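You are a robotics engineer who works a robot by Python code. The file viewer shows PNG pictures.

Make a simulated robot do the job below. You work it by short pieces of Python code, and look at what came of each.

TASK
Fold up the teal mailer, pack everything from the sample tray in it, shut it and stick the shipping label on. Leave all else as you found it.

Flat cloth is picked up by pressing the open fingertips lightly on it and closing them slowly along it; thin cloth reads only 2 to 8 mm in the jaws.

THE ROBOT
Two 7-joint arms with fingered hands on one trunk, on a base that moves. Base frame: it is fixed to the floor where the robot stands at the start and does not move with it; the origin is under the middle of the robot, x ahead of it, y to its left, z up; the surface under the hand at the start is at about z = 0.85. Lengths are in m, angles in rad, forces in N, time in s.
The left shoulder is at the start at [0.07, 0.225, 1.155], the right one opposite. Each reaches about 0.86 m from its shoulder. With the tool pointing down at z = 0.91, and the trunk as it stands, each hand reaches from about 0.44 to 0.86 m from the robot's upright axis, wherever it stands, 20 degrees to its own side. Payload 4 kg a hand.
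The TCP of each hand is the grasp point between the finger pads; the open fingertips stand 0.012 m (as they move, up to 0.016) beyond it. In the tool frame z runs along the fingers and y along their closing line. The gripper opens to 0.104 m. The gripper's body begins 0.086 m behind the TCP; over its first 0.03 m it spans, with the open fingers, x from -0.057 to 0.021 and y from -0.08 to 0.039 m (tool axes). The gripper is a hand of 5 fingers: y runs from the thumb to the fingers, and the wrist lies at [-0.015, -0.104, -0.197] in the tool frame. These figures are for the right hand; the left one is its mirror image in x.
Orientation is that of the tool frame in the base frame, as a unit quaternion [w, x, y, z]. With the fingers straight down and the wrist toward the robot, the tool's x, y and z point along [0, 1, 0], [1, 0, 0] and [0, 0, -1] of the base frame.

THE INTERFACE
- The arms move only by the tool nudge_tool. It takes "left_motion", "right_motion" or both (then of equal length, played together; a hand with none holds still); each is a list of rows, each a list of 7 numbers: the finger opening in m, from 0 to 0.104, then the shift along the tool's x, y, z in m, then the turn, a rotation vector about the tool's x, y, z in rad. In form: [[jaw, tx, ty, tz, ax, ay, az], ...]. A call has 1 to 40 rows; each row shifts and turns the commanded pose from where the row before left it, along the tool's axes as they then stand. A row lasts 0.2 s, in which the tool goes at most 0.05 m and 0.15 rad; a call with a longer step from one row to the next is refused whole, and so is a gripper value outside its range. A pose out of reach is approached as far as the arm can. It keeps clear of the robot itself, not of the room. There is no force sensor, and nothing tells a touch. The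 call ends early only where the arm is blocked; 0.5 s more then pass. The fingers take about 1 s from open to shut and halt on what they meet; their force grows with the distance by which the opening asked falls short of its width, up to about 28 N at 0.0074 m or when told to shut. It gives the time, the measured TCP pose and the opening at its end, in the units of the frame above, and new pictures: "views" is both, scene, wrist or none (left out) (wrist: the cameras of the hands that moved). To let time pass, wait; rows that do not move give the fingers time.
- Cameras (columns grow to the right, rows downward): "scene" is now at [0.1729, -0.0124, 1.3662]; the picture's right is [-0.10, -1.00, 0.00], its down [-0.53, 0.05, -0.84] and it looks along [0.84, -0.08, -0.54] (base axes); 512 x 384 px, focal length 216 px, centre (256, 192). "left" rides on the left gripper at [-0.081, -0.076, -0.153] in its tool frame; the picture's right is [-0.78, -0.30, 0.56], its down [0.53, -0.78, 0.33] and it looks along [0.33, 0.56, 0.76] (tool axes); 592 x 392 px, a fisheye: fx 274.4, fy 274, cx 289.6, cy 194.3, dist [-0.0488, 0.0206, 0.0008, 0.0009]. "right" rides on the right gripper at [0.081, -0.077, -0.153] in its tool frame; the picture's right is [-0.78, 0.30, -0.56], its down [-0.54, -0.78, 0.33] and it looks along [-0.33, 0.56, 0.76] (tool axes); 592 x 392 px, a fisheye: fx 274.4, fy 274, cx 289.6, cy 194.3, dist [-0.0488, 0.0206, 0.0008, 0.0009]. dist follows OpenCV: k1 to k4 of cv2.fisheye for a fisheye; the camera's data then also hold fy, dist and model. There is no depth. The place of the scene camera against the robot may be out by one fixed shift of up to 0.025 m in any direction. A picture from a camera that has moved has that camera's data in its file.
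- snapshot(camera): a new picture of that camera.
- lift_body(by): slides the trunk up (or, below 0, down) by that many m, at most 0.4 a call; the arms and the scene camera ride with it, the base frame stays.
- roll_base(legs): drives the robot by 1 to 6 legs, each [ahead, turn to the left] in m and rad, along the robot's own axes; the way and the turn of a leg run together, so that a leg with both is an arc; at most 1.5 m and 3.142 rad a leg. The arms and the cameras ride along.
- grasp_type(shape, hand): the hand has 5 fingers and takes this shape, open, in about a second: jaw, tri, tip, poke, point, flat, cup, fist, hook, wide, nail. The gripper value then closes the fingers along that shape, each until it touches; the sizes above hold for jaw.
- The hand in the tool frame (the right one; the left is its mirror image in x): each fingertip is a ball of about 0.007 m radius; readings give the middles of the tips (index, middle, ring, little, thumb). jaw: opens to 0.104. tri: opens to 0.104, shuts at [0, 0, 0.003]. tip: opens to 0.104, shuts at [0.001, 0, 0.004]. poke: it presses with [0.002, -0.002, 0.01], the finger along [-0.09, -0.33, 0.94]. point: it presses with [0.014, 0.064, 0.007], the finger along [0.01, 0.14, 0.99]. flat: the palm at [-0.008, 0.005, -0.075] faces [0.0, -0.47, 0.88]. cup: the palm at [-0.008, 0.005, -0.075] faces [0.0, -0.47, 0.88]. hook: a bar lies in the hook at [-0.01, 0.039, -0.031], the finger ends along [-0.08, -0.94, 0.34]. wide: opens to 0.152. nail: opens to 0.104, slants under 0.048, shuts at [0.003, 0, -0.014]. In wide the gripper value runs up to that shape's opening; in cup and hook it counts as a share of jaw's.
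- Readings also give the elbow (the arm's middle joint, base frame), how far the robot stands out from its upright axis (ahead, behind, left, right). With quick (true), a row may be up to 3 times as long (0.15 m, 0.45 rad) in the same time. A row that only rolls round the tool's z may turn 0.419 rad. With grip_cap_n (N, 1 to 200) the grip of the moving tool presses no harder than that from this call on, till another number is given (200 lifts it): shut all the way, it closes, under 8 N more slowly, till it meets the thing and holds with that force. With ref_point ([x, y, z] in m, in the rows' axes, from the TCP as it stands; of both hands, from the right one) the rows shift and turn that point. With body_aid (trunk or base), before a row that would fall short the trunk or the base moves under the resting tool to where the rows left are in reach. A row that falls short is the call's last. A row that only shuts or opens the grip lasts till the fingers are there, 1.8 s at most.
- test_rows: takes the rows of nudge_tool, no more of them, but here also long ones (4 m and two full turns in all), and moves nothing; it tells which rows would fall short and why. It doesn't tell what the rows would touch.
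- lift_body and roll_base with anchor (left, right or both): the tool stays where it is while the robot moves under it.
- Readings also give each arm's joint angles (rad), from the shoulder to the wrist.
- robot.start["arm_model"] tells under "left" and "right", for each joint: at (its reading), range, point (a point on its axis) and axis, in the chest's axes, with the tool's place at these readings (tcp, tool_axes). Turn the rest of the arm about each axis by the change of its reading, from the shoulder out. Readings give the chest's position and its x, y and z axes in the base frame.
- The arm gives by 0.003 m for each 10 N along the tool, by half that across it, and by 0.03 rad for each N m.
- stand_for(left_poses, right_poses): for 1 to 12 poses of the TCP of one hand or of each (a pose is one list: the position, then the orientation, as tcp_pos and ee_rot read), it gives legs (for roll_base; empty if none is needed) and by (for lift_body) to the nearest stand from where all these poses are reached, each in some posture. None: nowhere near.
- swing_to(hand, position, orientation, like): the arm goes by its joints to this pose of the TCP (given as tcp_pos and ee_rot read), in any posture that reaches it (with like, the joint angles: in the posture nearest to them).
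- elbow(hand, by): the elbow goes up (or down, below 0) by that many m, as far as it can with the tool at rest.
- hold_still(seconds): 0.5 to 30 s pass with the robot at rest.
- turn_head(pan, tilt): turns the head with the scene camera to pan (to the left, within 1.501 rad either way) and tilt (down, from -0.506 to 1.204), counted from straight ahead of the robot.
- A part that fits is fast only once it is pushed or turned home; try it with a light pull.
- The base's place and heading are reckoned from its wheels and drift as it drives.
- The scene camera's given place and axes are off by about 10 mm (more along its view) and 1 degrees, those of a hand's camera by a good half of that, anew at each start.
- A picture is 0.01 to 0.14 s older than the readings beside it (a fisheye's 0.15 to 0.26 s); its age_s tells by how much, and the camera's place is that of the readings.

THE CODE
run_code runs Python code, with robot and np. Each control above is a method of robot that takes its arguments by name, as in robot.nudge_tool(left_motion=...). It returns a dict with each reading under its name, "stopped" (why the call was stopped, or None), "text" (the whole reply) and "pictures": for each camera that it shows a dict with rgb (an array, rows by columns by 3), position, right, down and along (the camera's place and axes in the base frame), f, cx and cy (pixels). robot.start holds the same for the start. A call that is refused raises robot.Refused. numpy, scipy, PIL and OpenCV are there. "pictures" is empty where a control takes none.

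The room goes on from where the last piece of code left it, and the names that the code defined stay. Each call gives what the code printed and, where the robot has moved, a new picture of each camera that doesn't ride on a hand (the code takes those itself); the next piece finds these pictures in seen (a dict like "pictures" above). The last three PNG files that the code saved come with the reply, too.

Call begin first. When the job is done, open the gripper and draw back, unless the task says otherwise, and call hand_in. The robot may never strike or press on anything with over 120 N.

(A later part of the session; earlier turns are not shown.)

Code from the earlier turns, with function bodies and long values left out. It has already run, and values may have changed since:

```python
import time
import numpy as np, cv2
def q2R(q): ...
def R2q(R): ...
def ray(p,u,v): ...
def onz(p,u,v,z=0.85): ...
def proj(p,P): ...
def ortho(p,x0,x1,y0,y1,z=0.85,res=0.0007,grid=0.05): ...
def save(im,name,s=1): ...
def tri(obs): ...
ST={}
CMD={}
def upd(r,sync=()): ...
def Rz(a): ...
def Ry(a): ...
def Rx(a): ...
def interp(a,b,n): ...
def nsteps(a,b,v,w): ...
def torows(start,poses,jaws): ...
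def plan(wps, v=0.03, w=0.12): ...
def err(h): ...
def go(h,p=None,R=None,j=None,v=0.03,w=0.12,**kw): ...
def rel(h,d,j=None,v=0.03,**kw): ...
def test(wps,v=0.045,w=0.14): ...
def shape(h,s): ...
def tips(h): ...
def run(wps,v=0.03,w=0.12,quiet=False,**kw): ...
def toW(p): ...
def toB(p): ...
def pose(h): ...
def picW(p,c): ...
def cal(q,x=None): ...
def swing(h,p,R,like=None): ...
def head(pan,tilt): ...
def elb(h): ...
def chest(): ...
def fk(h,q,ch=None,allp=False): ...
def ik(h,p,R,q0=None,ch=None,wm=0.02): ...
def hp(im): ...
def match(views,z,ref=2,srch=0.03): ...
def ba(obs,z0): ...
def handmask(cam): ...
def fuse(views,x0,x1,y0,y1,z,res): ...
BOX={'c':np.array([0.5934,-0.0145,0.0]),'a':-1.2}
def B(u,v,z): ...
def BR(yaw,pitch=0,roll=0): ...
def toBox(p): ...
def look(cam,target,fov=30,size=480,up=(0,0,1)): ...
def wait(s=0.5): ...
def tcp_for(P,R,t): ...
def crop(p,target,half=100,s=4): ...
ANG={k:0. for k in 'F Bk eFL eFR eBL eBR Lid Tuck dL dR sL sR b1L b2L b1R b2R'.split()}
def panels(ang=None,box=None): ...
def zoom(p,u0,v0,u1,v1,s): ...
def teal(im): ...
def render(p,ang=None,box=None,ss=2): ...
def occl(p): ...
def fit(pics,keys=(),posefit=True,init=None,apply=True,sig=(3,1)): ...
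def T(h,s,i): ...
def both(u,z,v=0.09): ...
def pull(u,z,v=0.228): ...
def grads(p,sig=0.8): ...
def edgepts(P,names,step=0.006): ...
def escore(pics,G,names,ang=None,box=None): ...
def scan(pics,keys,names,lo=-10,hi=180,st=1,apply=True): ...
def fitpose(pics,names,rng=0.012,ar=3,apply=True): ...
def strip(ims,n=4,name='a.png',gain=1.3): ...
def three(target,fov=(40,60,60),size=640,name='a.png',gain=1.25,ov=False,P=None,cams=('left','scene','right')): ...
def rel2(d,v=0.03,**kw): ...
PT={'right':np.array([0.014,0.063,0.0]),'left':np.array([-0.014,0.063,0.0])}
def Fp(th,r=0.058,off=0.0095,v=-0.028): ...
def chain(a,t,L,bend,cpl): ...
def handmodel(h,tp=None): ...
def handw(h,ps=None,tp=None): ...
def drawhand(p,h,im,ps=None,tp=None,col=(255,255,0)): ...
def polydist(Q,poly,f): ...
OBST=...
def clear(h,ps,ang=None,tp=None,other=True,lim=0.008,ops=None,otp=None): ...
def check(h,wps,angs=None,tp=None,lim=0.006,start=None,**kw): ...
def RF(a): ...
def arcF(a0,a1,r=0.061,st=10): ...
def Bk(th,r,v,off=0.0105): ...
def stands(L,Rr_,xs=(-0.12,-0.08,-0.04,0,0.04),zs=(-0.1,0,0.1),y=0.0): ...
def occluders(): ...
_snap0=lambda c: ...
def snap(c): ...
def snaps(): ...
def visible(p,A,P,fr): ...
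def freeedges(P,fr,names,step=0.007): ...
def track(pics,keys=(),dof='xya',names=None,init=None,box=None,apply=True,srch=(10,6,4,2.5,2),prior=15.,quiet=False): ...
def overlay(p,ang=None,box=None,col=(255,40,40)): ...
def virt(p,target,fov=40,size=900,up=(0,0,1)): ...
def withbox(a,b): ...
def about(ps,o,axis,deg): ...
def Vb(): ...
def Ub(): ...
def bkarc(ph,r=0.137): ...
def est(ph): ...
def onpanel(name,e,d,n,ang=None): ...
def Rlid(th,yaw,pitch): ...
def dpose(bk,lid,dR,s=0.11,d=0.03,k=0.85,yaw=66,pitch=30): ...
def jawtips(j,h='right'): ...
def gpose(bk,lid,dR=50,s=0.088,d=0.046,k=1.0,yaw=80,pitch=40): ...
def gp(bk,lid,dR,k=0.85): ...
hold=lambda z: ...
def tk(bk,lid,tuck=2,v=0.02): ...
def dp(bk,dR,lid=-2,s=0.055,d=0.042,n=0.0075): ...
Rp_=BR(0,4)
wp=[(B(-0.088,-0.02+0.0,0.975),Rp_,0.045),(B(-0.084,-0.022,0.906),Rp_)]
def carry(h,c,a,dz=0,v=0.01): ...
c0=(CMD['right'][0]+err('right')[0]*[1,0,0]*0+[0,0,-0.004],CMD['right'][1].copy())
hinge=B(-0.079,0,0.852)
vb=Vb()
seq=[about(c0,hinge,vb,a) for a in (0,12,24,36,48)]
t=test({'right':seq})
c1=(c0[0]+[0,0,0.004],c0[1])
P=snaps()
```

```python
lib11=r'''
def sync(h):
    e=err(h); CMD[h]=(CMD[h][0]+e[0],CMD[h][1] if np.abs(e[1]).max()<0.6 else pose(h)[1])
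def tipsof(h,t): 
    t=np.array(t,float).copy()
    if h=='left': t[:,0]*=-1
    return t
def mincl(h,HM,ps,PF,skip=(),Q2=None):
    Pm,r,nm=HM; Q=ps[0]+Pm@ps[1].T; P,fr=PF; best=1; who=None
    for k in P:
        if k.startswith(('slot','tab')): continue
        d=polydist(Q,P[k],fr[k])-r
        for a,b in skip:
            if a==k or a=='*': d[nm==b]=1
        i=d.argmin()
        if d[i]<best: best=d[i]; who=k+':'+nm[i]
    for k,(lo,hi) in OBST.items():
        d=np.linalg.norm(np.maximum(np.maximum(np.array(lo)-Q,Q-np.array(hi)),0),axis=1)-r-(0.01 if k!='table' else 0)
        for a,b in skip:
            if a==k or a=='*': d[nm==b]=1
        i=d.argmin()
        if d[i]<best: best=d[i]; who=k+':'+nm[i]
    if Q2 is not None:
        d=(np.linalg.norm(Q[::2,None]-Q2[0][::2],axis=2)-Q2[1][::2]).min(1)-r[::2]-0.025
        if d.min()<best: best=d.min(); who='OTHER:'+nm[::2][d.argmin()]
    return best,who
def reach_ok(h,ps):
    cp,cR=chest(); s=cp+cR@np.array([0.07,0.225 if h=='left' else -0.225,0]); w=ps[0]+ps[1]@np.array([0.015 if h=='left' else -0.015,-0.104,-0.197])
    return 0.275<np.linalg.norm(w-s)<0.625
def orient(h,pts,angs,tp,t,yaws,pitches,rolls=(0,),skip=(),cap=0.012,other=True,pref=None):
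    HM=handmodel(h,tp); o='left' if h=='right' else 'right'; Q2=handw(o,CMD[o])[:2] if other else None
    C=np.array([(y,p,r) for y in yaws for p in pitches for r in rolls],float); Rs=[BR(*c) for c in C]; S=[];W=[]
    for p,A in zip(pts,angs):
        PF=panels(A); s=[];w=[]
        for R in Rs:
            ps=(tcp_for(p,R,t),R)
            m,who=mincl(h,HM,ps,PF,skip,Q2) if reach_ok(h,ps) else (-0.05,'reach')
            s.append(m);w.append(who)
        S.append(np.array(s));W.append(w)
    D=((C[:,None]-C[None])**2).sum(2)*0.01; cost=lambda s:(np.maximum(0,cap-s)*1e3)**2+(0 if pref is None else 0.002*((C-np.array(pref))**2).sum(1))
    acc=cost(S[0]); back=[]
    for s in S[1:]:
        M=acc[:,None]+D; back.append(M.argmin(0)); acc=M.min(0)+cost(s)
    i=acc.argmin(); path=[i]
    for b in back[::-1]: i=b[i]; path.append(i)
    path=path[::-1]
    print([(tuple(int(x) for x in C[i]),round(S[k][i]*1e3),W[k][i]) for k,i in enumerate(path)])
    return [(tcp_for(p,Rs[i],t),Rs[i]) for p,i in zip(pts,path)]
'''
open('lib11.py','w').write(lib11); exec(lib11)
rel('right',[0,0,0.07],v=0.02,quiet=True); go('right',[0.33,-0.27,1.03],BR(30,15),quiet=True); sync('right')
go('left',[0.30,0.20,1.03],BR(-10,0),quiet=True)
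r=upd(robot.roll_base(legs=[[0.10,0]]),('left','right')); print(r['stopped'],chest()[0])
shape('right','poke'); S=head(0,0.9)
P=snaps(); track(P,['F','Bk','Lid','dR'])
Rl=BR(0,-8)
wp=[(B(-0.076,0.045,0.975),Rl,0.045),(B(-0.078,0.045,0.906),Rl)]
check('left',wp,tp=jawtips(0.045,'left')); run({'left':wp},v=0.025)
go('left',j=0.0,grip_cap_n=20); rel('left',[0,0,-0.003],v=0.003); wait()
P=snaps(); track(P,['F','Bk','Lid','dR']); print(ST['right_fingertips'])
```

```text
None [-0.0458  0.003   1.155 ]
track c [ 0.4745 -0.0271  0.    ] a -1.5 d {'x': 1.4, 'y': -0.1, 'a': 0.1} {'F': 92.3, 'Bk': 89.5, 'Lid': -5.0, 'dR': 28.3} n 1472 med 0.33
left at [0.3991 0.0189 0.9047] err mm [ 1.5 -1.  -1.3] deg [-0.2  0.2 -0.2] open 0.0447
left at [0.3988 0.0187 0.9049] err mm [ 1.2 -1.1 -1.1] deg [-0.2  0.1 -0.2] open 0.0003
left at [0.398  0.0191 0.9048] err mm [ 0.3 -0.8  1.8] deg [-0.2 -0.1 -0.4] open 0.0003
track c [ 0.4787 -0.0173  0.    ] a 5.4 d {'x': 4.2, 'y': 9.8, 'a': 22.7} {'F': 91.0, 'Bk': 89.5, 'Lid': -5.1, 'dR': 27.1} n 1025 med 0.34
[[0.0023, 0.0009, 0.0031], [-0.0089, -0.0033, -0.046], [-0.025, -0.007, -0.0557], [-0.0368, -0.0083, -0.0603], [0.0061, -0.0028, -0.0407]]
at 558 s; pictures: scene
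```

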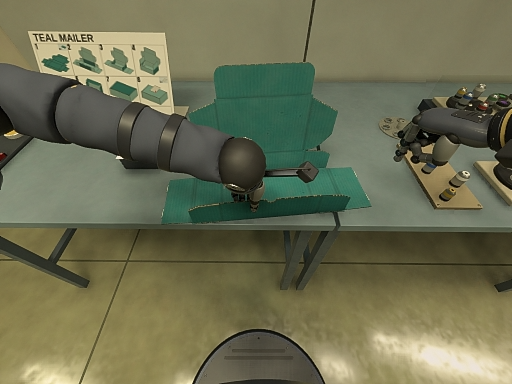

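```python
rel('left',[0,0,0.003],v=0.003,quiet=True); carry('left',[0.478,-0.015],0.0); rel('left',[0,0,-0.004],v=0.003); wait()
P=snaps(); track(P,['F','Bk','Lid','dR'])
PK={'right':np.array([0.002,0.001,0.0033]),'left':np.array([-0.002,0.001,0.0033])}
def earpath(h,ear,phis,d=0.055,s=0.047,**kw):
    angs=[{ear:max(p,ANG[ear])} for p in phis]; pts=[onpanel(ear,s,d,-0.0098,{ear:p}) for p in phis]
    return orient(h,pts,angs,ST[h+'_fingertips'],PK[h],skip=[(ear,'idx3')],**kw),angs
t0=time.time()
phis=[-15,0,20,40,60,80,100,115,128]
wF,aF=earpath('right','eFR',phis,yaws=range(0,121,15),pitches=range(-10,51,10),pref=(45,15,0))
wB,aB=earpath('right','eBR',phis,yaws=range(0,121,15),pitches=range(-10,51,10),rolls=(-20,0,20),pref=(60,25,0))
print(time.time()-t0)
```

```text
left at [0.4008 0.0296 0.9042] err mm [ 0.  -0.  -1.8] deg [-0.2 -0.1  0.1] open 0.0003
left at [0.403  0.0294 0.9037] err mm [ 2.3 -0.2  1.7] deg [-0.1 -0.1  0. ] open 0.0003
track c [ 0.4773 -0.012   0.    ] a 2.7 d {'x': -0.7, 'y': 3.0, 'a': 9.1} {'F': 95.1, 'Bk': 89.7, 'Lid': -4.2, 'dR': 27.0} n 1040 med 0.36
[((60, 50, 0), 10, 'eFR:ring1'), ((75, 50, 0), 1, 'eFR:idx2'), ((105, 50, 0), 1, 'eFR:mid2'), ((120, 50, 0), 1, 'eFR:idx2'), ((60, -10, 0), -1, 'eFR:idx2'), ((75, -10, 0), -1, 'eFR:idx2'), ((90, -10, 0), -1, 'eFR:idx2'), ((105, -10, 0), 0, 'eFR:idx2'), ((120, -10, 0), 0, 'eFR:idx2')]
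[((60, -10, 20), 14, 'eBR:th2'), ((45, -10, 20), 10, 'eBR:th2'), ((30, -10, 20), 10, 'eBR:th2'), ((15, -10, 20), 10, 'eBR:idx2'), ((0, 10, 20), 8, 'dR:palm'), ((0, 10, 20), 3, 'eBR:idx2'), ((0, 40, 20), -1, 'eBR:idx2'), ((45, 10, -20), -3, 'eBR:mid2'), ((60, 0, -20), -2, 'eBR:idx2')]
22.652220010757446
at 561 s; pictures: scene
```

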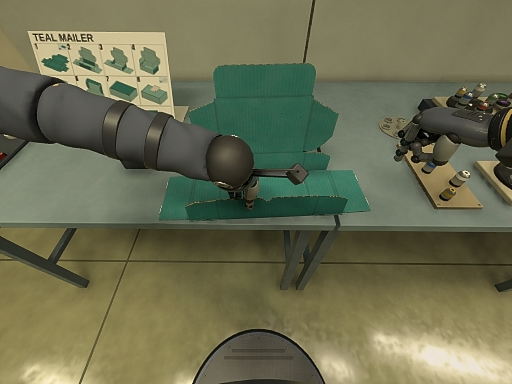

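```python
def earpath(h,ear,phis,d=0.055,s=0.049,t=None,tp=None,**kw):
    angs=[{ear:max(p,ANG[ear])} for p in phis]; pts=[onpanel(ear,s,d,-0.0098,{ear:p}) for p in phis]
    return orient(h,pts,angs,ST[h+'_fingertips'] if tp is None else tp,PK[h] if t is None else t,skip=[(ear,'idx3'),(ear,'idx2')],**kw),angs
wF,aF=earpath('right','eFR',phis,yaws=range(30,121,15),pitches=range(0,41,10),pref=(60,15,0),cap=0.008)
wB,aB=earpath('right','eBR',phis,yaws=range(0,106,15),pitches=range(-10,41,10),rolls=(0,20),pref=(60,15,0),cap=0.008)
check('right',wF,aF,start=wF[0],lim=0.002); print(); check('right',wB,aB,start=wB[0],lim=0.002)
```

```text
[((45, 40, 0), 10, 'eFR:mid1'), ((30, 40, 0), 6, 'eFR:mid1'), ((30, 40, 0), 8, 'eFR:mid1'), ((45, 40, 0), 8, 'eFR:mid1'), ((45, 30, 0), 7, 'eFR:mid1'), ((45, 20, 0), 8, 'eFR:mid1'), ((60, 20, 0), 8, 'eFR:mid1'), ((60, 20, 0), 9, 'eFR:th2'), ((75, 20, 0), 9, 'eFR:mid1')]
[((75, 10, 0), 8, 'eBR:th2'), ((75, 20, 0), 8, 'eBR:th2'), ((75, 30, 0), 8, 'eBR:th2'), ((60, 30, 0), 9, 'dR:idx1'), ((45, 30, 0), 9, 'eBR:mid1'), ((45, 40, 0), 9, 'eBR:mid1'), ((30, 40, 0), 8, 'eBR:mid1'), ((15, 40, 0), 8, 'F:th1'), ((15, 40, 0), 7, 'eBR:mid1')]
 wp 1 {'eFR:idx2': -5, 'eFR:idx3': -4}
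 wp 2 {'eFR:idx2': -7, 'eFR:idx3': -6}
 wp 3 {'eFR:idx2': -7, 'eFR:idx3': -6}
 wp 4 {'eFR:idx2': -10, 'eFR:idx3': -9}
 wp 5 {'eFR:idx2': -8, 'eFR:idx3': -8}
 wp 6 {'eFR:idx2': -7, 'eFR:idx3': -8}
 wp 7 {'eFR:idx2': -9, 'eFR:idx3': -8}
 wp 8 {'eFR:idx2': -9, 'eFR:idx3': -8}

 wp 1 {'eBR:idx2': 1, 'eBR:idx3': 0}
 wp 2 {'eBR:idx2': -4, 'eBR:idx3': -2}
 wp 3 {'eBR:idx2': -5, 'eBR:idx3': -3}
 wp 4 {'eBR:idx2': -5, 'eBR:idx3': -4}
 wp 5 {'eBR:idx2': -6, 'eBR:idx3': -5}
 wp 6 {'eBR:idx2': -7, 'eBR:idx3': -6}
 wp 7 {'eBR:idx2': -7, 'eBR:idx3': -6}
 wp 8 {'eBR:idx2': -8, 'eBR:idx3': -7}
at 561 s; pictures: none, as the robot has not moved
```

```python
shape('right','point'); go('right',j=0.104,quiet=True); wait()
def earpath(h,ear,phis,d=0.055,s=0.049,**kw):
    angs=[{ear:max(p,ANG[ear])} for p in phis]; pts=[onpanel(ear,s,d,-0.0105,{ear:p}) for p in phis]
    return orient(h,pts,angs,ST[h+'_fingertips'],PT[h],skip=[(ear,'idx3')],**kw),angs
wF,aF=earpath('right','eFR',phis,yaws=range(30,121,15),pitches=range(-20,41,10),pref=(70,15,0),cap=0.007)
ANG['eFR']=90
wB,aB=earpath('right','eBR',phis,yaws=range(30,121,15),pitches=range(-20,41,10),rolls=(-15,0,15),pref=(70,15,0),cap=0.007)
check('right',wB,aB,start=wB[0],lim=0.002); ANG['eFR']=0; print(); check('right',wF,aF,start=wF[0],lim=0.002); 
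```

```text
[((60, 40, 0), 18, 'legs:ring1'), ((60, 40, 0), 6, 'eFR:idx2'), ((60, 30, 0), 7, 'eFR:idx2'), ((75, 30, 0), 8, 'eFR:idx2'), ((75, 30, 0), 9, 'eFR:idx2'), ((75, 30, 0), 9, 'eFR:idx2'), ((75, 30, 0), 8, 'eFR:idx2'), ((75, 30, 0), 7, 'eFR:idx2'), ((75, 40, 0), 7, 'eFR:idx2')]
[((75, 0, 15), 18, 'eBR:th3'), ((75, 0, 15), 6, 'eBR:idx2'), ((75, 10, 15), 6, 'eBR:idx2'), ((75, 20, 15), 8, 'eBR:idx2'), ((75, 30, 0), 7, 'eBR:idx2'), ((75, 30, 0), 8, 'eBR:idx2'), ((75, 30, 0), 9, 'eBR:idx2'), ((75, 30, 0), 8, 'eBR:idx2'), ((75, 30, 0), 7, 'eBR:idx2')]
 wp 1 {'eBR:idx3': 1}
 wp 2 {'eBR:idx3': 1}
 wp 3 {'eBR:idx3': 1}
 wp 4 {'eBR:idx3': 1}
 wp 5 {'eBR:idx3': 1}
 wp 6 {'eBR:idx3': 1}
 wp 7 {'eBR:idx3': 1}
 wp 8 {'eBR:idx3': 1}

 wp 1 {'eFR:idx3': 1}
 wp 2 {'eFR:idx3': 1}
 wp 3 {'eFR:idx3': 0}
 wp 4 {'eFR:idx3': 1}
 wp 5 {'eFR:idx3': 1}
 wp 6 {'eFR:idx3': 1}
 wp 7 {'eFR:idx3': 1}
 wp 8 {'eFR:idx3': 1}
at 565 s; pictures: scene
```

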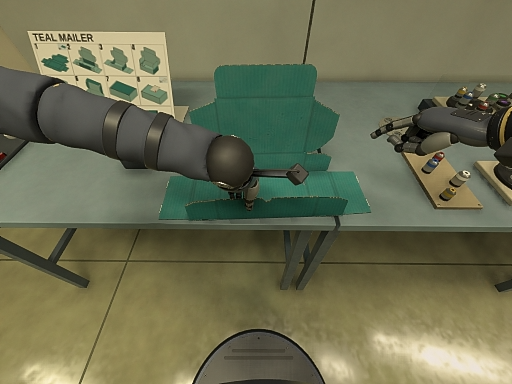

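```python
run({'left':[about(CMD['left'],B(-0.079,0,0.852),Vb(),-5)]},v=0.005,quiet=True); wait(); P=snaps(); track(P,['F'],init={'F':90})
wF,aF=earpath('right','eFR',phis,yaws=range(60,91,15),pitches=range(20,41,10),pref=(70,30,0),cap=0.007)
pre=[(wF[0][0]+[0.0,-0.05,0.07],wF[0][1]),(wF[0][0]+[-0.01,-0.01,0.04],wF[0][1])]
check('right',pre+wF[:1]); t=test({'right':pre+wF}); print(t)
if t.startswith('every'):
    run({'right':pre},quiet=True); sync('right'); run({'right':wF},v=0.01); wait()
    P=snaps(); track(P,['F','eFR'],init={'eFR':125},srch=(14,10,6,4,2.5,2),prior=25)
    three(B(-0.04,-0.12,0.89),fov=(45,70,70),P=P,ov=True);
```

```text
track c [ 0.4751 -0.0135  0.    ] a 1.9 d {'x': -2.2, 'y': -1.5, 'a': -2.9} {'F': 91.2} n 1031 med 0.36
[((60, 40, 0), 19, 'eFR:idx2'), ((60, 40, 0), 5, 'eFR:idx2'), ((60, 40, 0), 8, 'eFR:idx2'), ((60, 40, 0), 10, 'eFR:idx2'), ((60, 40, 0), 12, 'eFR:idx2'), ((75, 40, 0), 12, 'legs:mid2'), ((75, 40, 0), 11, 'eFR:idx2'), ((75, 40, 0), 9, 'eFR:idx2'), ((75, 40, 0), 8, 'eFR:idx2')]
every row is in reach
right fingertips at the last pose, as now bent (base frame): [[0.466, -0.343, 0.899], [0.454, -0.436, 0.898], [0.466, -0.446, 0.899], [0.476, -0.453, 0.904], [0.446, -0.38, 0.899]]
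right at [ 0.4539 -0.1574  0.8583] err mm [ 1.3  1.1 -1.2] deg [ 0.  -0.1 -0.2] open 0.0958
track c [ 0.4762 -0.0109  0.    ] a 2.4 d {'x': 1.1, 'y': 2.6, 'a': 1.6} {'F': 93.0, 'eFR': 125.8} n 890 med 0.50
at 575 s; pictures: scene, a.png
```

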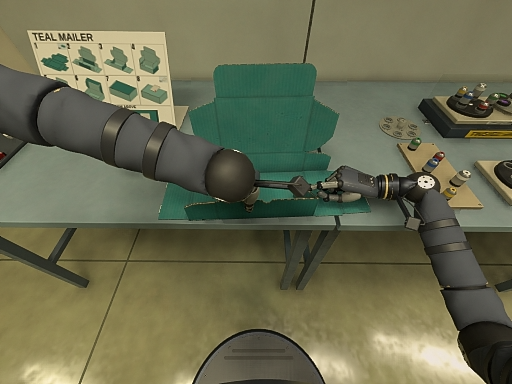

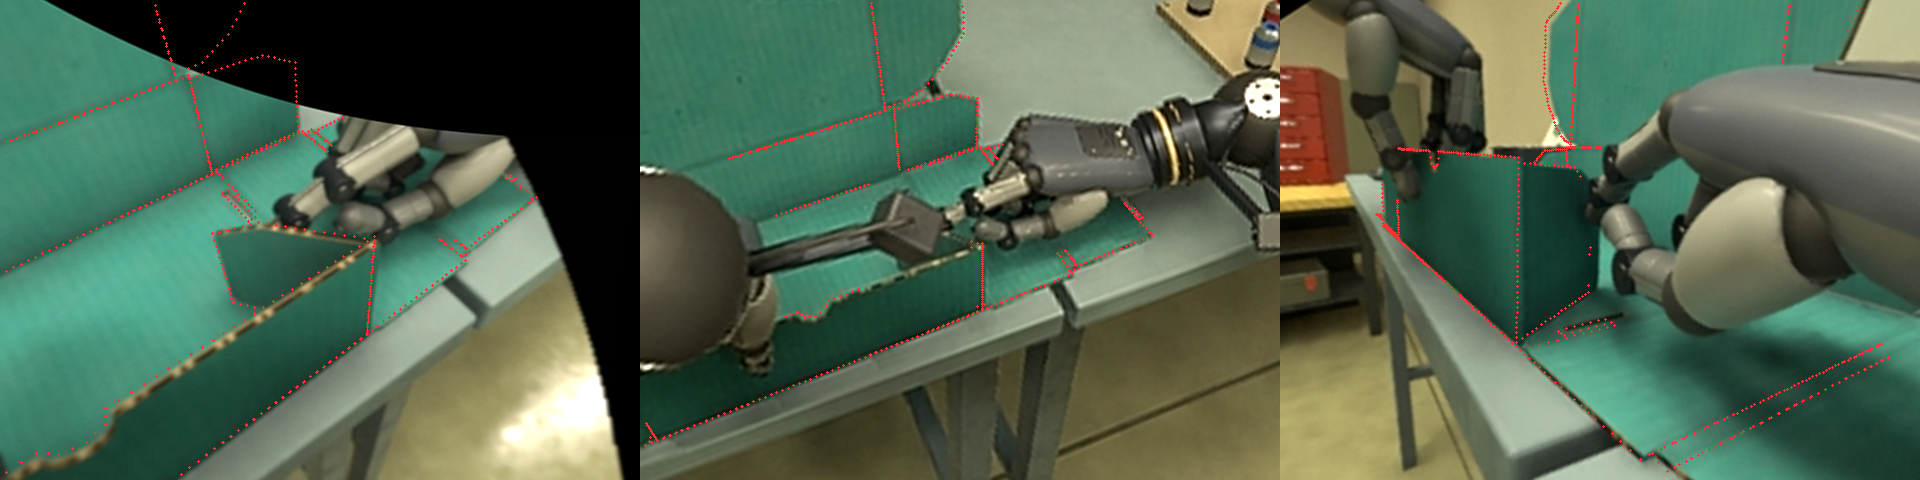

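```python
run({'right':[wF[-2],wF[-3],(wF[-3][0]+[0,-0.045,0],None)]},v=0.012); wait(1)
P=snaps(); track(P,['F','eFR'],init={'eFR':95},srch=(14,10,6,4,2.5,2),prior=25)
three(B(-0.04,-0.12,0.89),fov=(45,70,70),P=P,ov=True);
```

```text
right at [ 0.4605 -0.2289  0.859 ] err mm [ 0.8  0.7 -0.4] deg [-0.1  0.1 -0.2] open 0.0001
track c [ 0.4764 -0.0109  0.    ] a 2.4 d {'x': 0.2, 'y': 0.1, 'a': 0.1} {'F': 90.1, 'eFR': 86.6} n 919 med 0.55
at 578 s; pictures: scene, a.png
```

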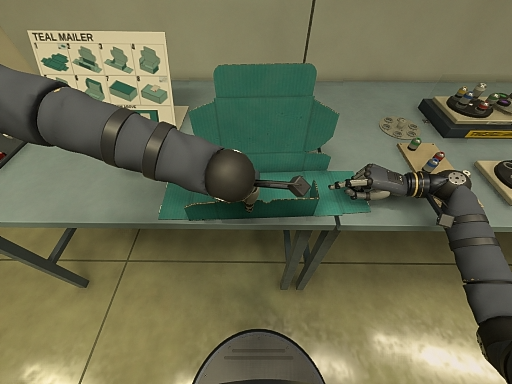

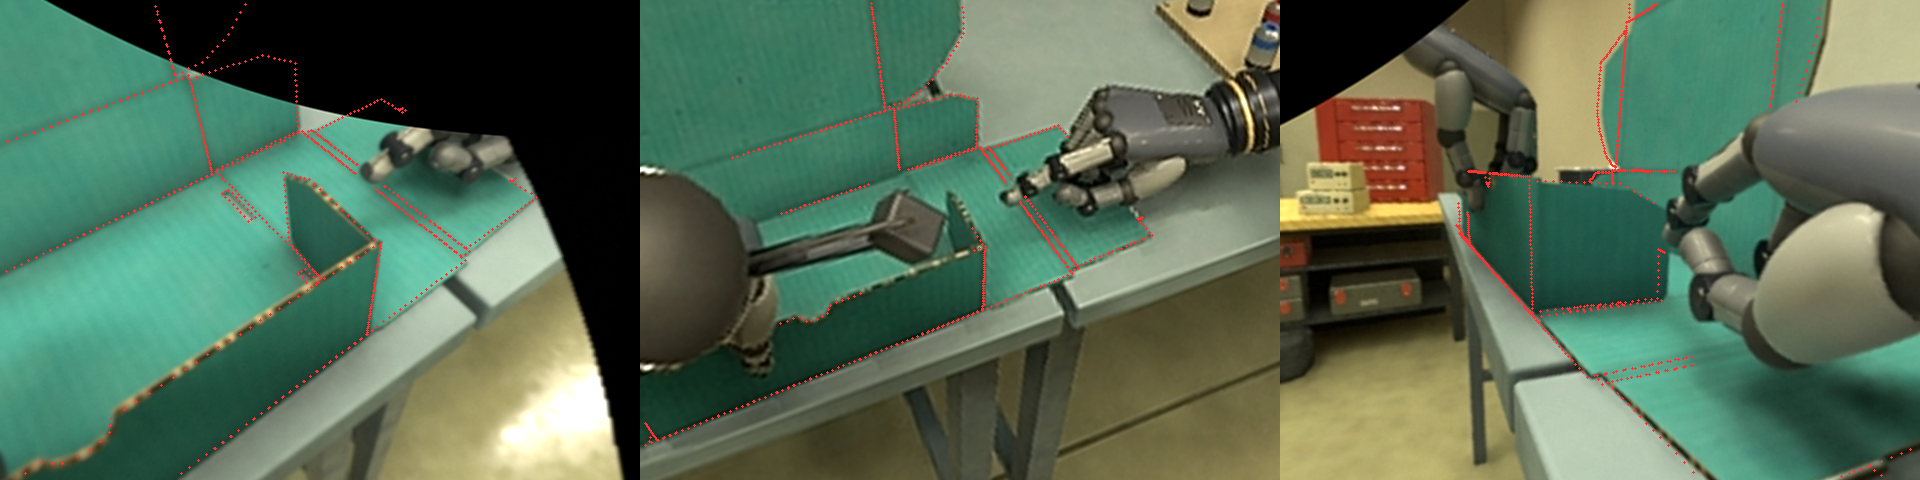

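```python
Re=wF[-1][1]
def ept(h,ear,p,R,d=0.055,s=0.049): return (tcp_for(onpanel(ear,s,d,-0.0105,{ear:p}),R,PT[h]),R)
run({'right':[ept('right','eFR',p,Re) for p in (85,100,115,127,137)]},v=0.012,quiet=True); wait()
run({'right':[ept('right','eFR',p,Re) for p in (120,100,75)]+[(ept('right','eFR',75,Re)[0]+[0,-0.04,0],None)]},v=0.012,quiet=True); wait()
P=snaps(); track(P,['F','eFR','Bk','Lid'],init={'eFR':95})
phis=[-15,0,20,40,60,80,100,115,127,137]
wB,aB=earpath('right','eBR',phis,yaws=range(60,91,15),pitches=range(0,41,10),rolls=(0,15),pref=(75,20,0),cap=0.007)
pre=[(wB[0][0]+[-0.06,-0.07,0.03],wB[0][1]),(wB[0][0]+[0.0,-0.045,0.0],wB[0][1])]
check('right',pre+wB[:1]); t=test({'right':pre+wB}); print(t)
```

```text
track c [ 0.4757 -0.0104  0.    ] a 2.4 d {'x': -0.8, 'y': 0.4, 'a': 0.1} {'F': 90.7, 'eFR': 95.4, 'Bk': 90.2, 'Lid': -7.0} n 962 med 0.47
[((75, 10, 15), 15, 'eBR:th3'), ((75, 10, 15), 5, 'eBR:idx2'), ((75, 20, 15), 6, 'eBR:idx2'), ((75, 20, 15), 7, 'eBR:idx2'), ((75, 30, 0), 7, 'eBR:idx2'), ((75, 30, 0), 8, 'eBR:idx2'), ((75, 30, 0), 9, 'eBR:idx2'), ((75, 30, 0), 8, 'eBR:idx2'), ((75, 30, 0), 8, 'eBR:idx2'), ((75, 30, 0), 7, 'eBR:idx2')]
 wp 0 {'optics:wrist': -2}
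every row is in reach
right fingertips at the last pose, as now bent (base frame): [[0.53, -0.339, 0.899], [0.519, -0.431, 0.915], [0.532, -0.441, 0.917], [0.542, -0.447, 0.922], [0.511, -0.376, 0.907]]
at 584 s; pictures: scene
```

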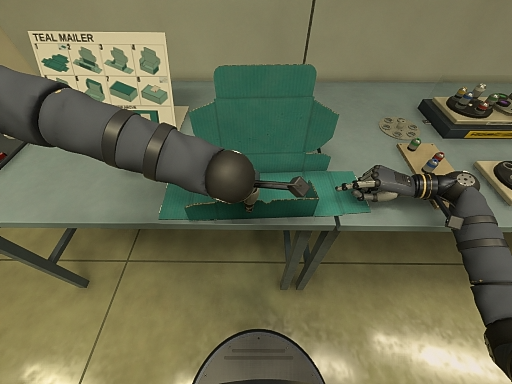

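```python
pre=[(CMD['right'][0]+[0,0.005,0.05],None)]+pre
check('right',pre+wB[:1])
run({'right':pre},quiet=True,v=0.02); sync('right'); print(elb('right')); run({'right':wB},v=0.01); wait()
P=snaps(); track(P,['F','Bk','Lid','eBR'],init={'eBR':133},srch=(14,10,6,4,2.5,2),prior=25)
three(B(0.04,-0.12,0.89),fov=(45,70,70),P=P,ov=True);
```

```text
wp 0 {'optics:wrist': -4}
[ 0.3247 -0.3378  1.0898]
right at [ 0.5146 -0.1529  0.8729] err mm [-0.1 -1.2  3.5] deg [ 0.8 -0.2 -0.4] open 0.0
track c [ 0.4717 -0.0118  0.    ] a -0.1 d {'x': -4.0, 'y': -1.4, 'a': -8.5} {'F': 93.9, 'Bk': 104.8, 'Lid': -39.0, 'eBR': 135.1} n 568 med 0.55
at 593 s; pictures: scene, a.png
```

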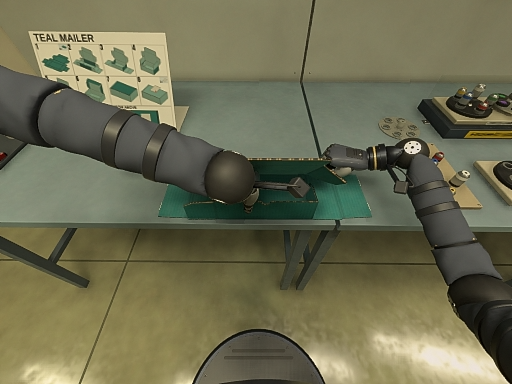

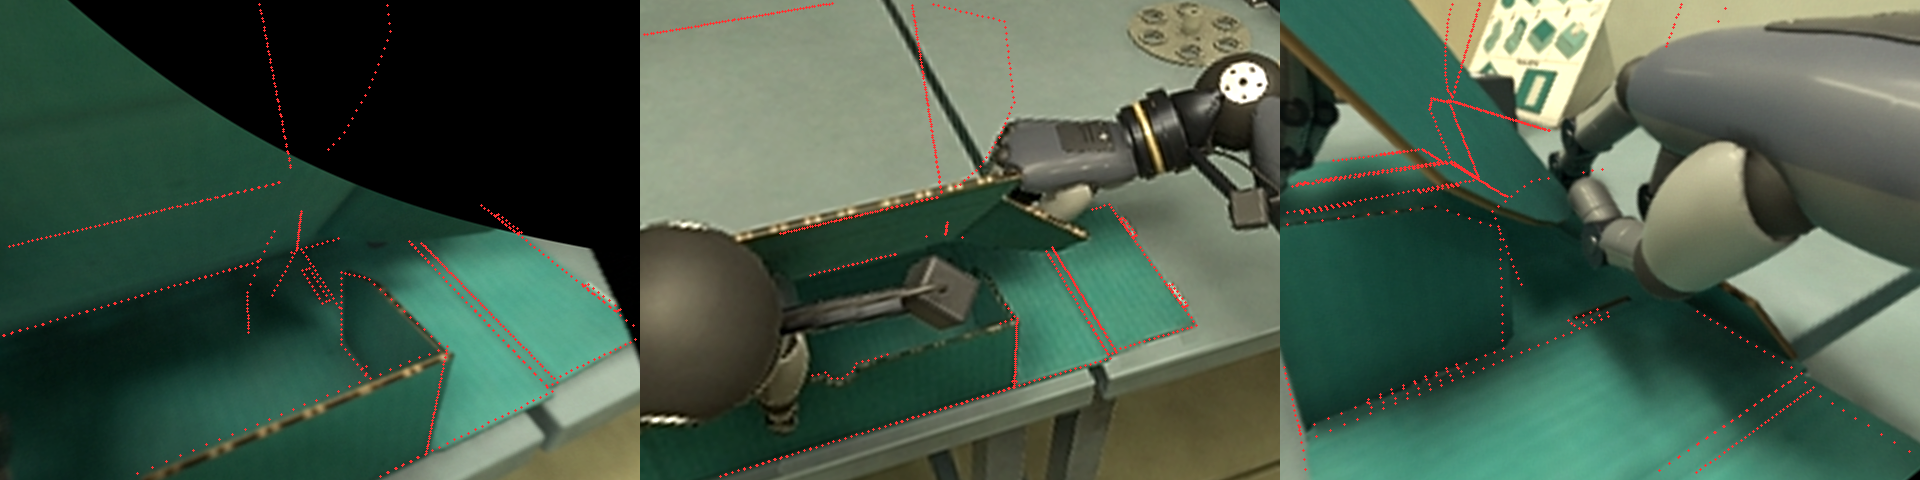

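```python
BOX['c']=np.array([0.474,-0.011,0]); BOX['a']=1.0
up=np.array([0,0,0.012])
run({'right':[(wB[-3][0]+up+[0.012,0,0],wB[-3][1]),(wB[3][0]+up*2+[0.02,0,0],wB[3][1]),(wB[0][0]+up+[0.01,-0.02,0],wB[0][1]),(wB[0][0]+[0.01,-0.055,0.03],wB[0][1])]},v=0.01); wait(1)
P=snaps(); track(P,['F','Bk','Lid','eBR','eFR','dR'],init={'eBR':0,'Bk':100,'Lid':0},srch=(20,14,10,6,4,2.5,2),prior=25)
three(B(0.04,-0.08,0.92),fov=(60,70,70),P=P,ov=True);
```

```text
NOTE ['right hand out of reach, approached as far as the arm can: row 20 (row 20: the arm is stretched; short by 0.01 m and 0.0 rad)']
STOPPED None
right err [-0.0038  0.011  -0.0065] [ 0.0181 -0.2237  0.23  ]
right at [ 0.5919 -0.2828  0.9101] err mm [0. 0. 0.] deg [0. 0. 0.] open 0.0
Traceback (most recent call last):
  File "code81", line 4, in <module>
    run({'right':[(wB[-3][0]+up+[0.012,0,0],wB[-3][1]),(wB[3][0]+up*2+[0.02,0,0],wB[3][1]),(wB[0][0]+up+[0.01,-0.02,0],wB[0][1]),(wB[0][0]+[0.01,-0.055,0.03],wB[0][1])]},v=0.01); wait(1)
    ~~~^^^^^^^^^^^^^^^^^^^^^^^^^^^^^^^^^^^^^^^^^^^^^^^^^^^^^^^^^^^^^^^^^^^^^^^^^^^^^^^^^^^^^^^^^^^^^^^^^^^^^^^^^^^^^^^^^^^^^^^^^^^^^^^^^^^^^^^^^^^^^^^^^^^^^^^^^^^^^^^^^^^^^^^^^^
RuntimeError: stopped
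at 597 s; pictures: scene
```

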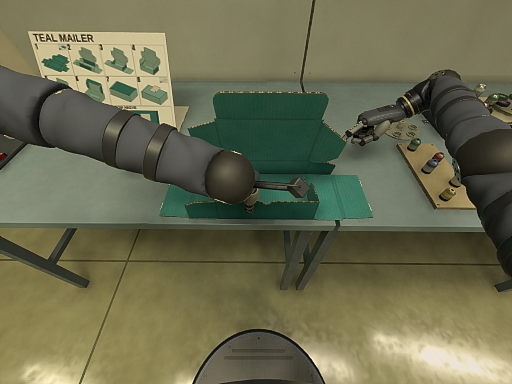

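```python
wait(1)
P=snaps(); track(P,['F','Bk','Lid','eBR','eFR','dR'],init={'eBR':0,'Bk':105,'Lid':0},srch=(20,14,10,6,4,2.5,2),prior=25)
three(B(0.04,-0.08,0.92),fov=(60,70,70),P=P,ov=True);
```

```text
track c [ 0.4743 -0.0184  0.    ] a -0.8 d {'x': 0.3, 'y': -7.4, 'a': -6.0} {'F': 93.0, 'Bk': 101.8, 'Lid': 3.3, 'eBR': 4.1, 'eFR': 93.6, 'dR': 35.8} n 921 med 0.48
at 598 s; pictures: scene, a.png
```

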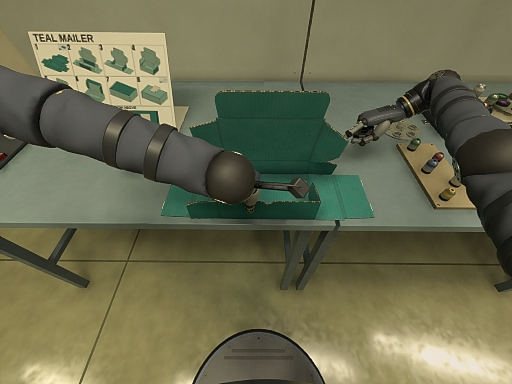

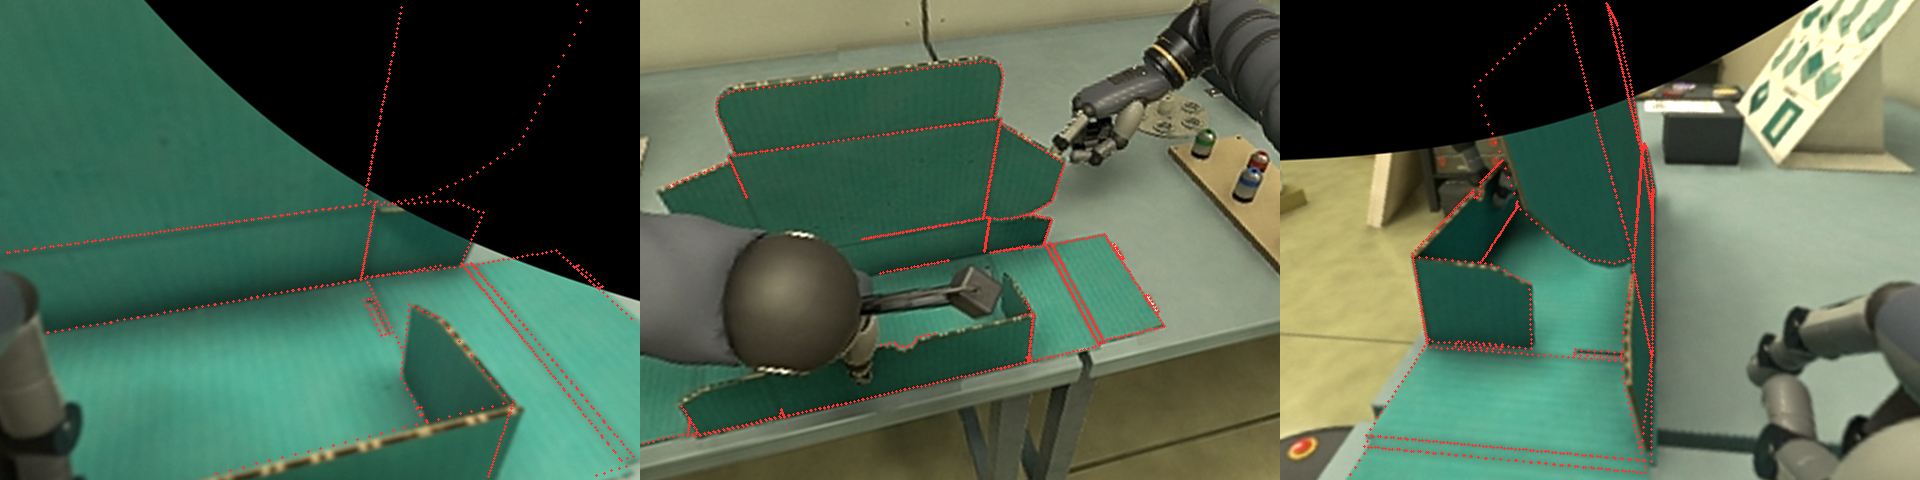

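```python
Rq=BR(40,35)
def dp(bk,dR,lid=-2,s=0.055,d=0.036,n=0.0075): 
    A={'Bk':bk,'Lid':lid,'dR':dR}; return (tcp_for(onpanel('dR',s,d,n,A),Rq,PT['right']),Rq),A
g=dp(102,36,3,n=0.03)
wp=[(CMD['right'][0]+[-0.04,-0.01,0.03],None),(g[0][0]+[0.0,-0.08,0.01],Rq),g[0]]; check('right',wp)
seq=[dp(101,35,3),dp(88,26,-2),dp(74,20,-4)]
check('right',[s[0] for s in seq],[s[1] for s in seq],start=g[0],lim=0.002); t=test({'right':wp+[s[0] for s in seq]}); print(t)
if t.startswith('every'):
    run({'right':wp},quiet=True); sync('right'); run({'right':[s[0] for s in seq]},v=0.01); wait()
    P=snaps(); track(P,['F','Bk','Lid','dR'],init=seq[-1][1],srch=(14,10,6,4,2.5,2),prior=25)
    run({'right':[dp(90,28,n=0.02)[0]]},v=0.012,quiet=True); wait(1)
    P=snaps(); track(P,['F','Bk','Lid','dR','eBR'],init={'Bk':86},srch=(14,10,6,4,2.5,2),prior=25)
```

```text
wp 2 {'dR:idx2': 2, 'dR:idx3': 1}
 wp 0 {'dR:idx1': -3, 'dR:idx2': -2, 'dR:idx3': -1}
 wp 1 {'dR:idx1': 0, 'dR:idx2': -1, 'dR:idx3': 0}
 wp 2 {'dR:idx3': 0}
every row is in reach
right fingertips at the last pose, as now bent (base frame): [[0.577, -0.417, 0.981], [0.511, -0.481, 0.989], [0.515, -0.498, 0.991], [0.519, -0.509, 0.996], [0.54, -0.434, 0.986]]
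right at [ 0.5403 -0.2074  0.9449] err mm [-0.5 -0.9  0.6] deg [-0.4  0.1 -0.3] open 0.0
track c [ 0.4715 -0.0161  0.    ] a -1.6 d {'x': -2.8, 'y': 2.3, 'a': -2.5} {'F': 93.1, 'Bk': 70.7, 'Lid': -3.3, 'dR': 23.8} n 1051 med 0.42
track c [ 0.4727 -0.0177  0.    ] a -1.3 d {'x': 1.2, 'y': -1.6, 'a': 1.0} {'F': 90.9, 'Bk': 86.5, 'Lid': -4.3, 'dR': 31.0, 'eBR': 2.7} n 1046 med 0.41
at 608 s; pictures: scene
```

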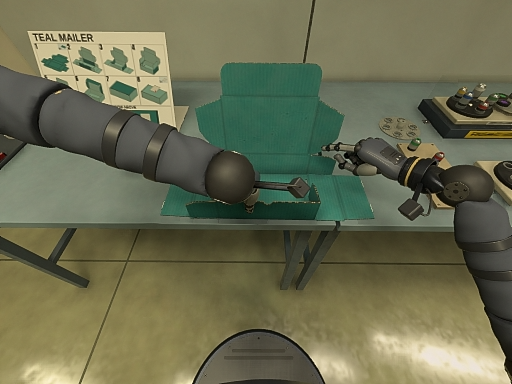

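```python
go('right',[0.44,-0.29,0.97],BR(65,15),quiet=True)
r=upd(robot.roll_base(legs=[[0.06,0]],anchor='left'),('right',)); print(r['stopped'],chest()[0],err('left'))
P=snaps(); track(P,['F','Bk','Lid','dR','eBR'])
phis=[-15,0,15,30,45,60,80,100,120,137]
wB,aB=earpath('right','eBR',phis,d=0.058,s=0.016,yaws=range(60,121,15),pitches=range(-10,31,10),rolls=(0,15,30),pref=(80,15,0),cap=0.007)
pre=[(wB[0][0]+[-0.03,-0.05,0.04],wB[0][1]),(wB[0][0]+[0.0,-0.035,0.01],wB[0][1])]
check('right',pre+wB[:1]); check('right',wB,aB,start=wB[0],lim=0.002); t=test({'right':pre+wB}); print(t)
```

```text
None [0.0156 0.0027 1.1544] (array([ 0.0018,  0.0005, -0.0014]), array([ 0.0654, -0.0118,  0.1829]))
track c [ 0.4728 -0.0141  0.    ] a -1.1 d {'x': 0.1, 'y': 3.6, 'a': 0.5} {'F': 93.5, 'Bk': 85.7, 'Lid': -2.4, 'dR': 28.2, 'eBR': 3.8} n 1076 med 0.45
[((75, 0, 15), 9, 'table:idx3'), ((75, 0, 15), 8, 'eBR:idx2'), ((75, 0, 30), 8, 'eBR:idx2'), ((75, 0, 30), 8, 'eBR:idx2'), ((75, 0, 30), 7, 'eBR:idx2'), ((75, 20, 15), 6, 'iR:mid1'), ((75, 20, 15), 6, 'bR:mid1'), ((75, 20, 0), 6, 'eBR:idx2'), ((75, 20, 0), 6, 'eBR:idx2'), ((75, 20, 0), 5, 'eBR:idx2')]
 wp 2 {'eBR:idx3': 0}
 wp 3 {'eBR:idx3': 0}
 wp 4 {'eBR:idx3': 0}
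 wp 5 {'eBR:idx3': 0}
 wp 6 {'eBR:idx3': 0}
 wp 7 {'eBR:idx3': 0}
 wp 8 {'eBR:idx3': 0}
 wp 9 {'eBR:idx3': 0}
every row is in reach
right fingertips at the last pose, as now bent (base frame): [[0.519, -0.341, 0.87], [0.504, -0.428, 0.9], [0.516, -0.439, 0.904], [0.527, -0.444, 0.909], [0.499, -0.375, 0.885]]
at 611 s; pictures: scene
```

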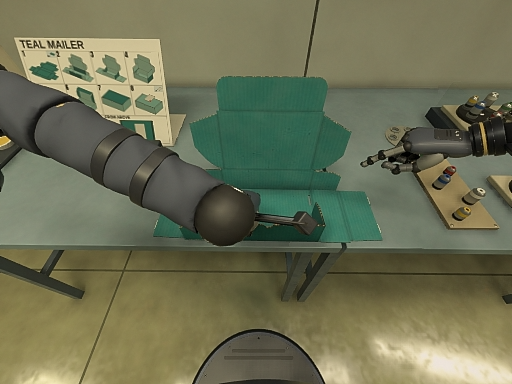

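```python
rel('left',[0,0,-0.005],v=0.003)
run({'right':pre},quiet=True,v=0.025); sync('right'); run({'right':wB[:5]},v=0.008); wait()
P=snaps(); track(P,['F','Bk','Lid','eBR'],init={'eBR':42,'Bk':90},srch=(14,10,6,4,2.5,2),prior=25)
three(B(0.05,-0.14,0.89),fov=(45,70,70),P=P,ov=True);
```

```text
left at [0.3987 0.0307 0.9002] err mm [2.3 1.3 3. ] deg [-0.  -0.1  0.2] open 0.0003
right at [ 0.5115 -0.2475  0.8648] err mm [ 1.  -0.6  1.3] deg [-0.1 -0.3 -0.3] open 0.0956
track c [ 0.4735 -0.0141  0.    ] a -1.1 d {'x': 0.7, 'y': 0.1, 'a': -0.0} {'F': 93.7, 'Bk': 88.1, 'Lid': 2.5, 'eBR': 41.3} n 884 med 0.45
at 617 s; pictures: scene, a.png
```

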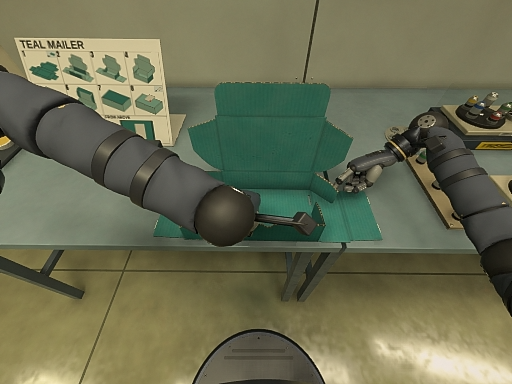

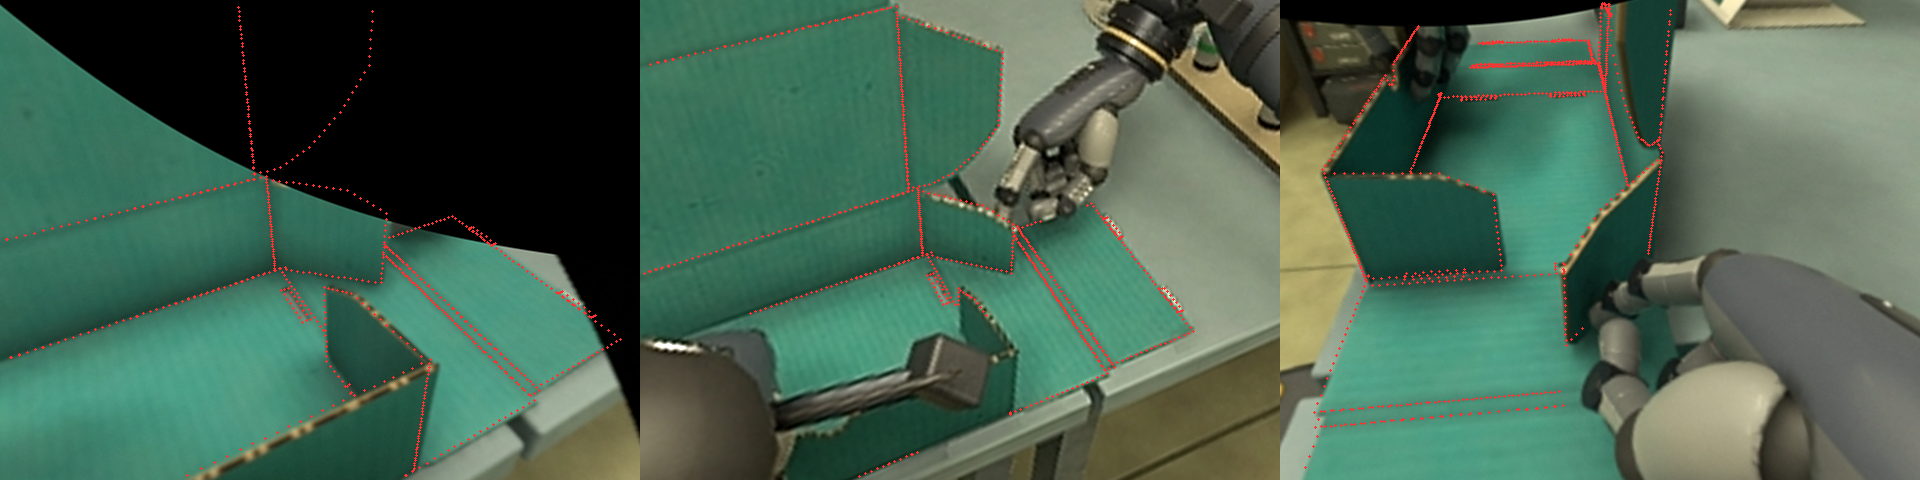

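```python
run({'right':wB[5:]},v=0.008); wait()
P=snaps(); track(P,['F','Bk','Lid','eBR'],init={'eBR':133,'Bk':90},srch=(14,10,6,4,2.5,2),prior=25)
run({'right':[wB[-2],wB[-3],(wB[-4][0]+[0,-0.005,0.003],wB[-4][1]),(wB[-4][0]+[0,-0.05,0.02],wB[-4][1])]},v=0.012,quiet=True); wait(1)
P=snaps(); track(P,['F','Bk','Lid','eBR','eFR'],init={'eBR':95},srch=(14,10,6,4,2.5,2),prior=25)
three(B(0.0,-0.12,0.89),fov=(45,70,70),P=P,ov=True);
```

```text
right at [ 0.5024 -0.1611  0.8506] err mm [ 1.  -1.4  0.7] deg [-0.2  0.2  0.1] open 0.0956
track c [ 0.4739 -0.0145  0.    ] a -1.0 d {'x': 0.4, 'y': -0.4, 'a': 0.3} {'F': 93.1, 'Bk': 91.7, 'Lid': -2.2, 'eBR': 133.6} n 951 med 0.43
track c [ 0.4743 -0.0147  0.    ] a -1.0 d {'x': 0.4, 'y': -0.2, 'a': 0.2} {'F': 93.3, 'Bk': 89.1, 'Lid': -0.3, 'eBR': 94.1, 'eFR': 93.7} n 1026 med 0.51
at 625 s; pictures: scene, a.png
```

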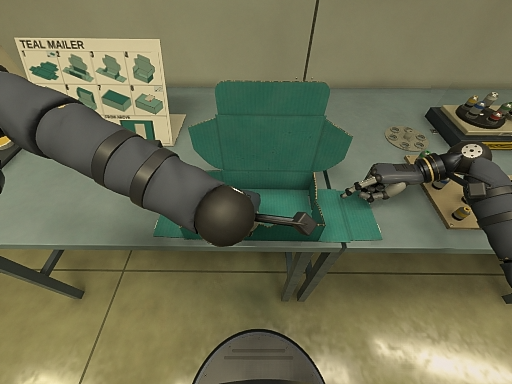

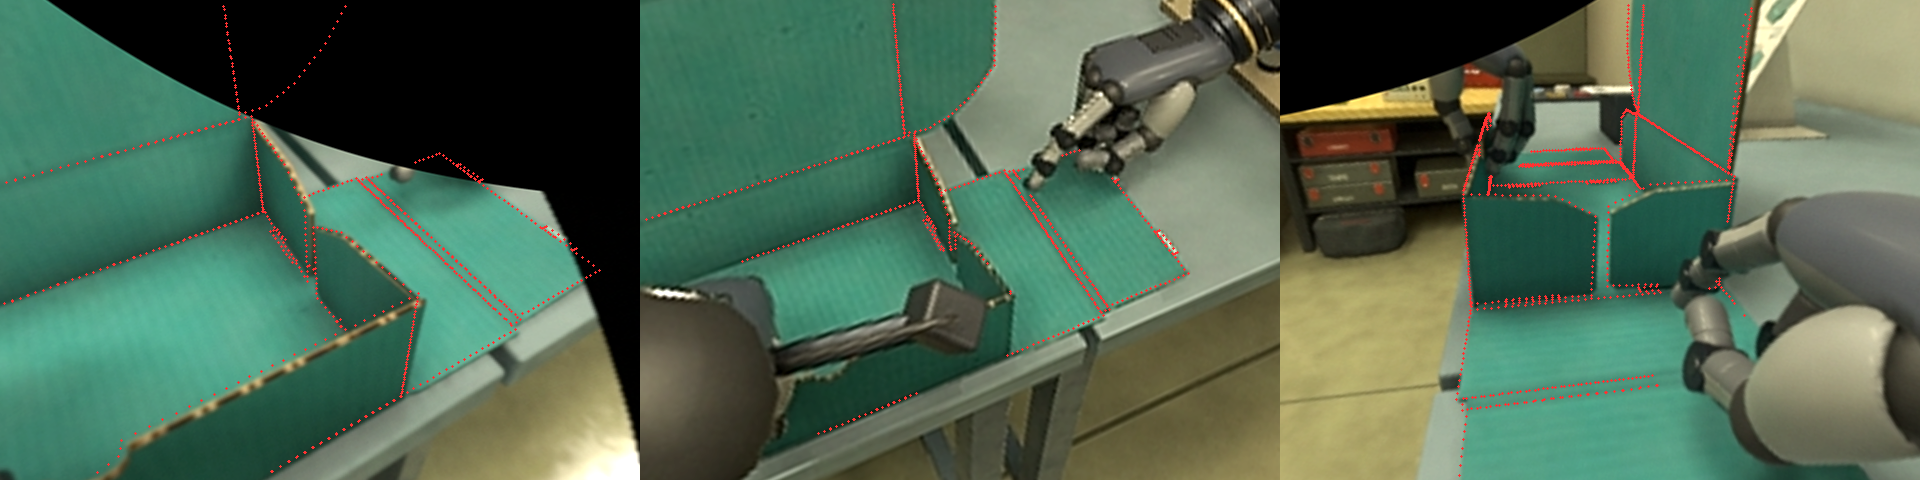

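```python
go('right',CMD['right'][0]+[-0.03,0,0.09],quiet=True)
rel('left',[0,0,0.004],v=0.003,quiet=True); go('left',j=0.045,quiet=True); rel('left',[0,0,0.09],v=0.02,quiet=True); sync('left')
go('left',[0.40,0.24,1.02],BR(-50,15),quiet=True)
shape('right','jaw'); shape('left','point'); go('left',j=0.104,quiet=True)
P=snaps(); track(P,['F','Bk','Lid','eBR','eFR','dL'])
Rp_=BR(5,-7)
wp=[(B(-0.06,-0.16,1.0),BR(20,0),0.045),(B(-0.076,-0.03,0.975),Rp_,0.045),(B(-0.078,-0.03,0.906),Rp_)]
check('right',wp,tp=jawtips(0.045)); t=test({'right':wp}); print(t)
if t.startswith('every'):
    run({'right':wp[:2]},v=0.025); sync('right'); run({'right':wp[2:]},v=0.02)
    go('right',j=0.0,grip_cap_n=20); wait()
    P=snaps(); track(P,['F'])
```

```text
NOTE ['left hand out of reach, approached as far as the arm can: row 3 (row 3: joint 4 at its end (1 is at the shoulder); short by 0.026 m and 0.105 rad)']
STOPPED None
left err [-0.0013 -0.1555 -0.0213] [ 7.5186 12.0876 33.0135]
Traceback (most recent call last):
  File "code87", line 4, in <module>
    go('left',[0.40,0.24,1.02],BR(-50,15),quiet=True)
    ~~^^^^^^^^^^^^^^^^^^^^^^^^^^^^^^^^^^^^^^^^^^^^^^^
RuntimeError: stopped
at 632 s; pictures: scene
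```

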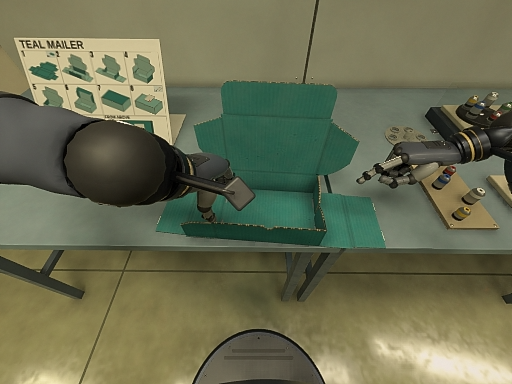

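```python
r=upd(robot.roll_base(legs=[[-0.05,0]]),('left','right')); print(r['stopped'],chest()[0])
run({'left':[([0.42,0.12,1.0],BR(-30,5)),([0.42,0.24,1.02],BR(-60,15))]},quiet=True)
shape('right','jaw'); shape('left','point'); go('left',j=0.104,quiet=True)
P=snaps(); track(P,['F','Bk','Lid','eBR','eFR','dL'],srch=(14,10,6,4,2.5,2))
Rp_=BR(5,-7)
wp=[(B(-0.04,-0.16,1.0),BR(20,0),0.045),(B(-0.076,-0.03,0.975),Rp_,0.045),(B(-0.078,-0.03,0.906),Rp_)]
check('right',wp,tp=jawtips(0.045)); t=test({'right':wp}); print(t)
if t.startswith('every'):
    run({'right':wp[:2]},v=0.025); sync('right'); run({'right':wp[2:]},v=0.02)
    go('right',j=0.0,grip_cap_n=20); wait()
    P=snaps(); track(P,['F'])
```

```text
None [-0.0329  0.0049  1.1538]
track c [ 0.4697 -0.0202  0.    ] a -4.4 d {'x': -4.6, 'y': -5.5, 'a': -11.6} {'F': 88.0, 'Bk': 93.2, 'Lid': -6.6, 'eBR': 95.3, 'eFR': 91.4, 'dL': -3.8} n 1528 med 0.42
every row is in reach
right fingertips at the last pose, as now bent (base frame): [[0.471, -0.271, 0.898], [0.468, -0.287, 0.896], [0.466, -0.304, 0.9], [0.461, -0.318, 0.918], [0.354, -0.26, 0.912]]
right at [ 0.3904 -0.042   0.9763] err mm [-1.2  2.3  1.3] deg [-0.  -0.  -0.1] open 0.0441
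right at [ 0.3892 -0.0456  0.9059] err mm [-0.4 -1.5 -0.1] deg [-0.  -0.  -0.1] open 0.0441
right at [ 0.3892 -0.0454  0.9061] err mm [-0.4 -1.3  0.1] deg [-0.  -0.  -0.1] open 0.0004
track c [ 0.4652 -0.0153  0.    ] a -2.9 d {'x': -4.5, 'y': 4.9, 'a': 5.0} {'F': 89.8} n 1018 med 0.37
at 647 s; pictures: scene
```

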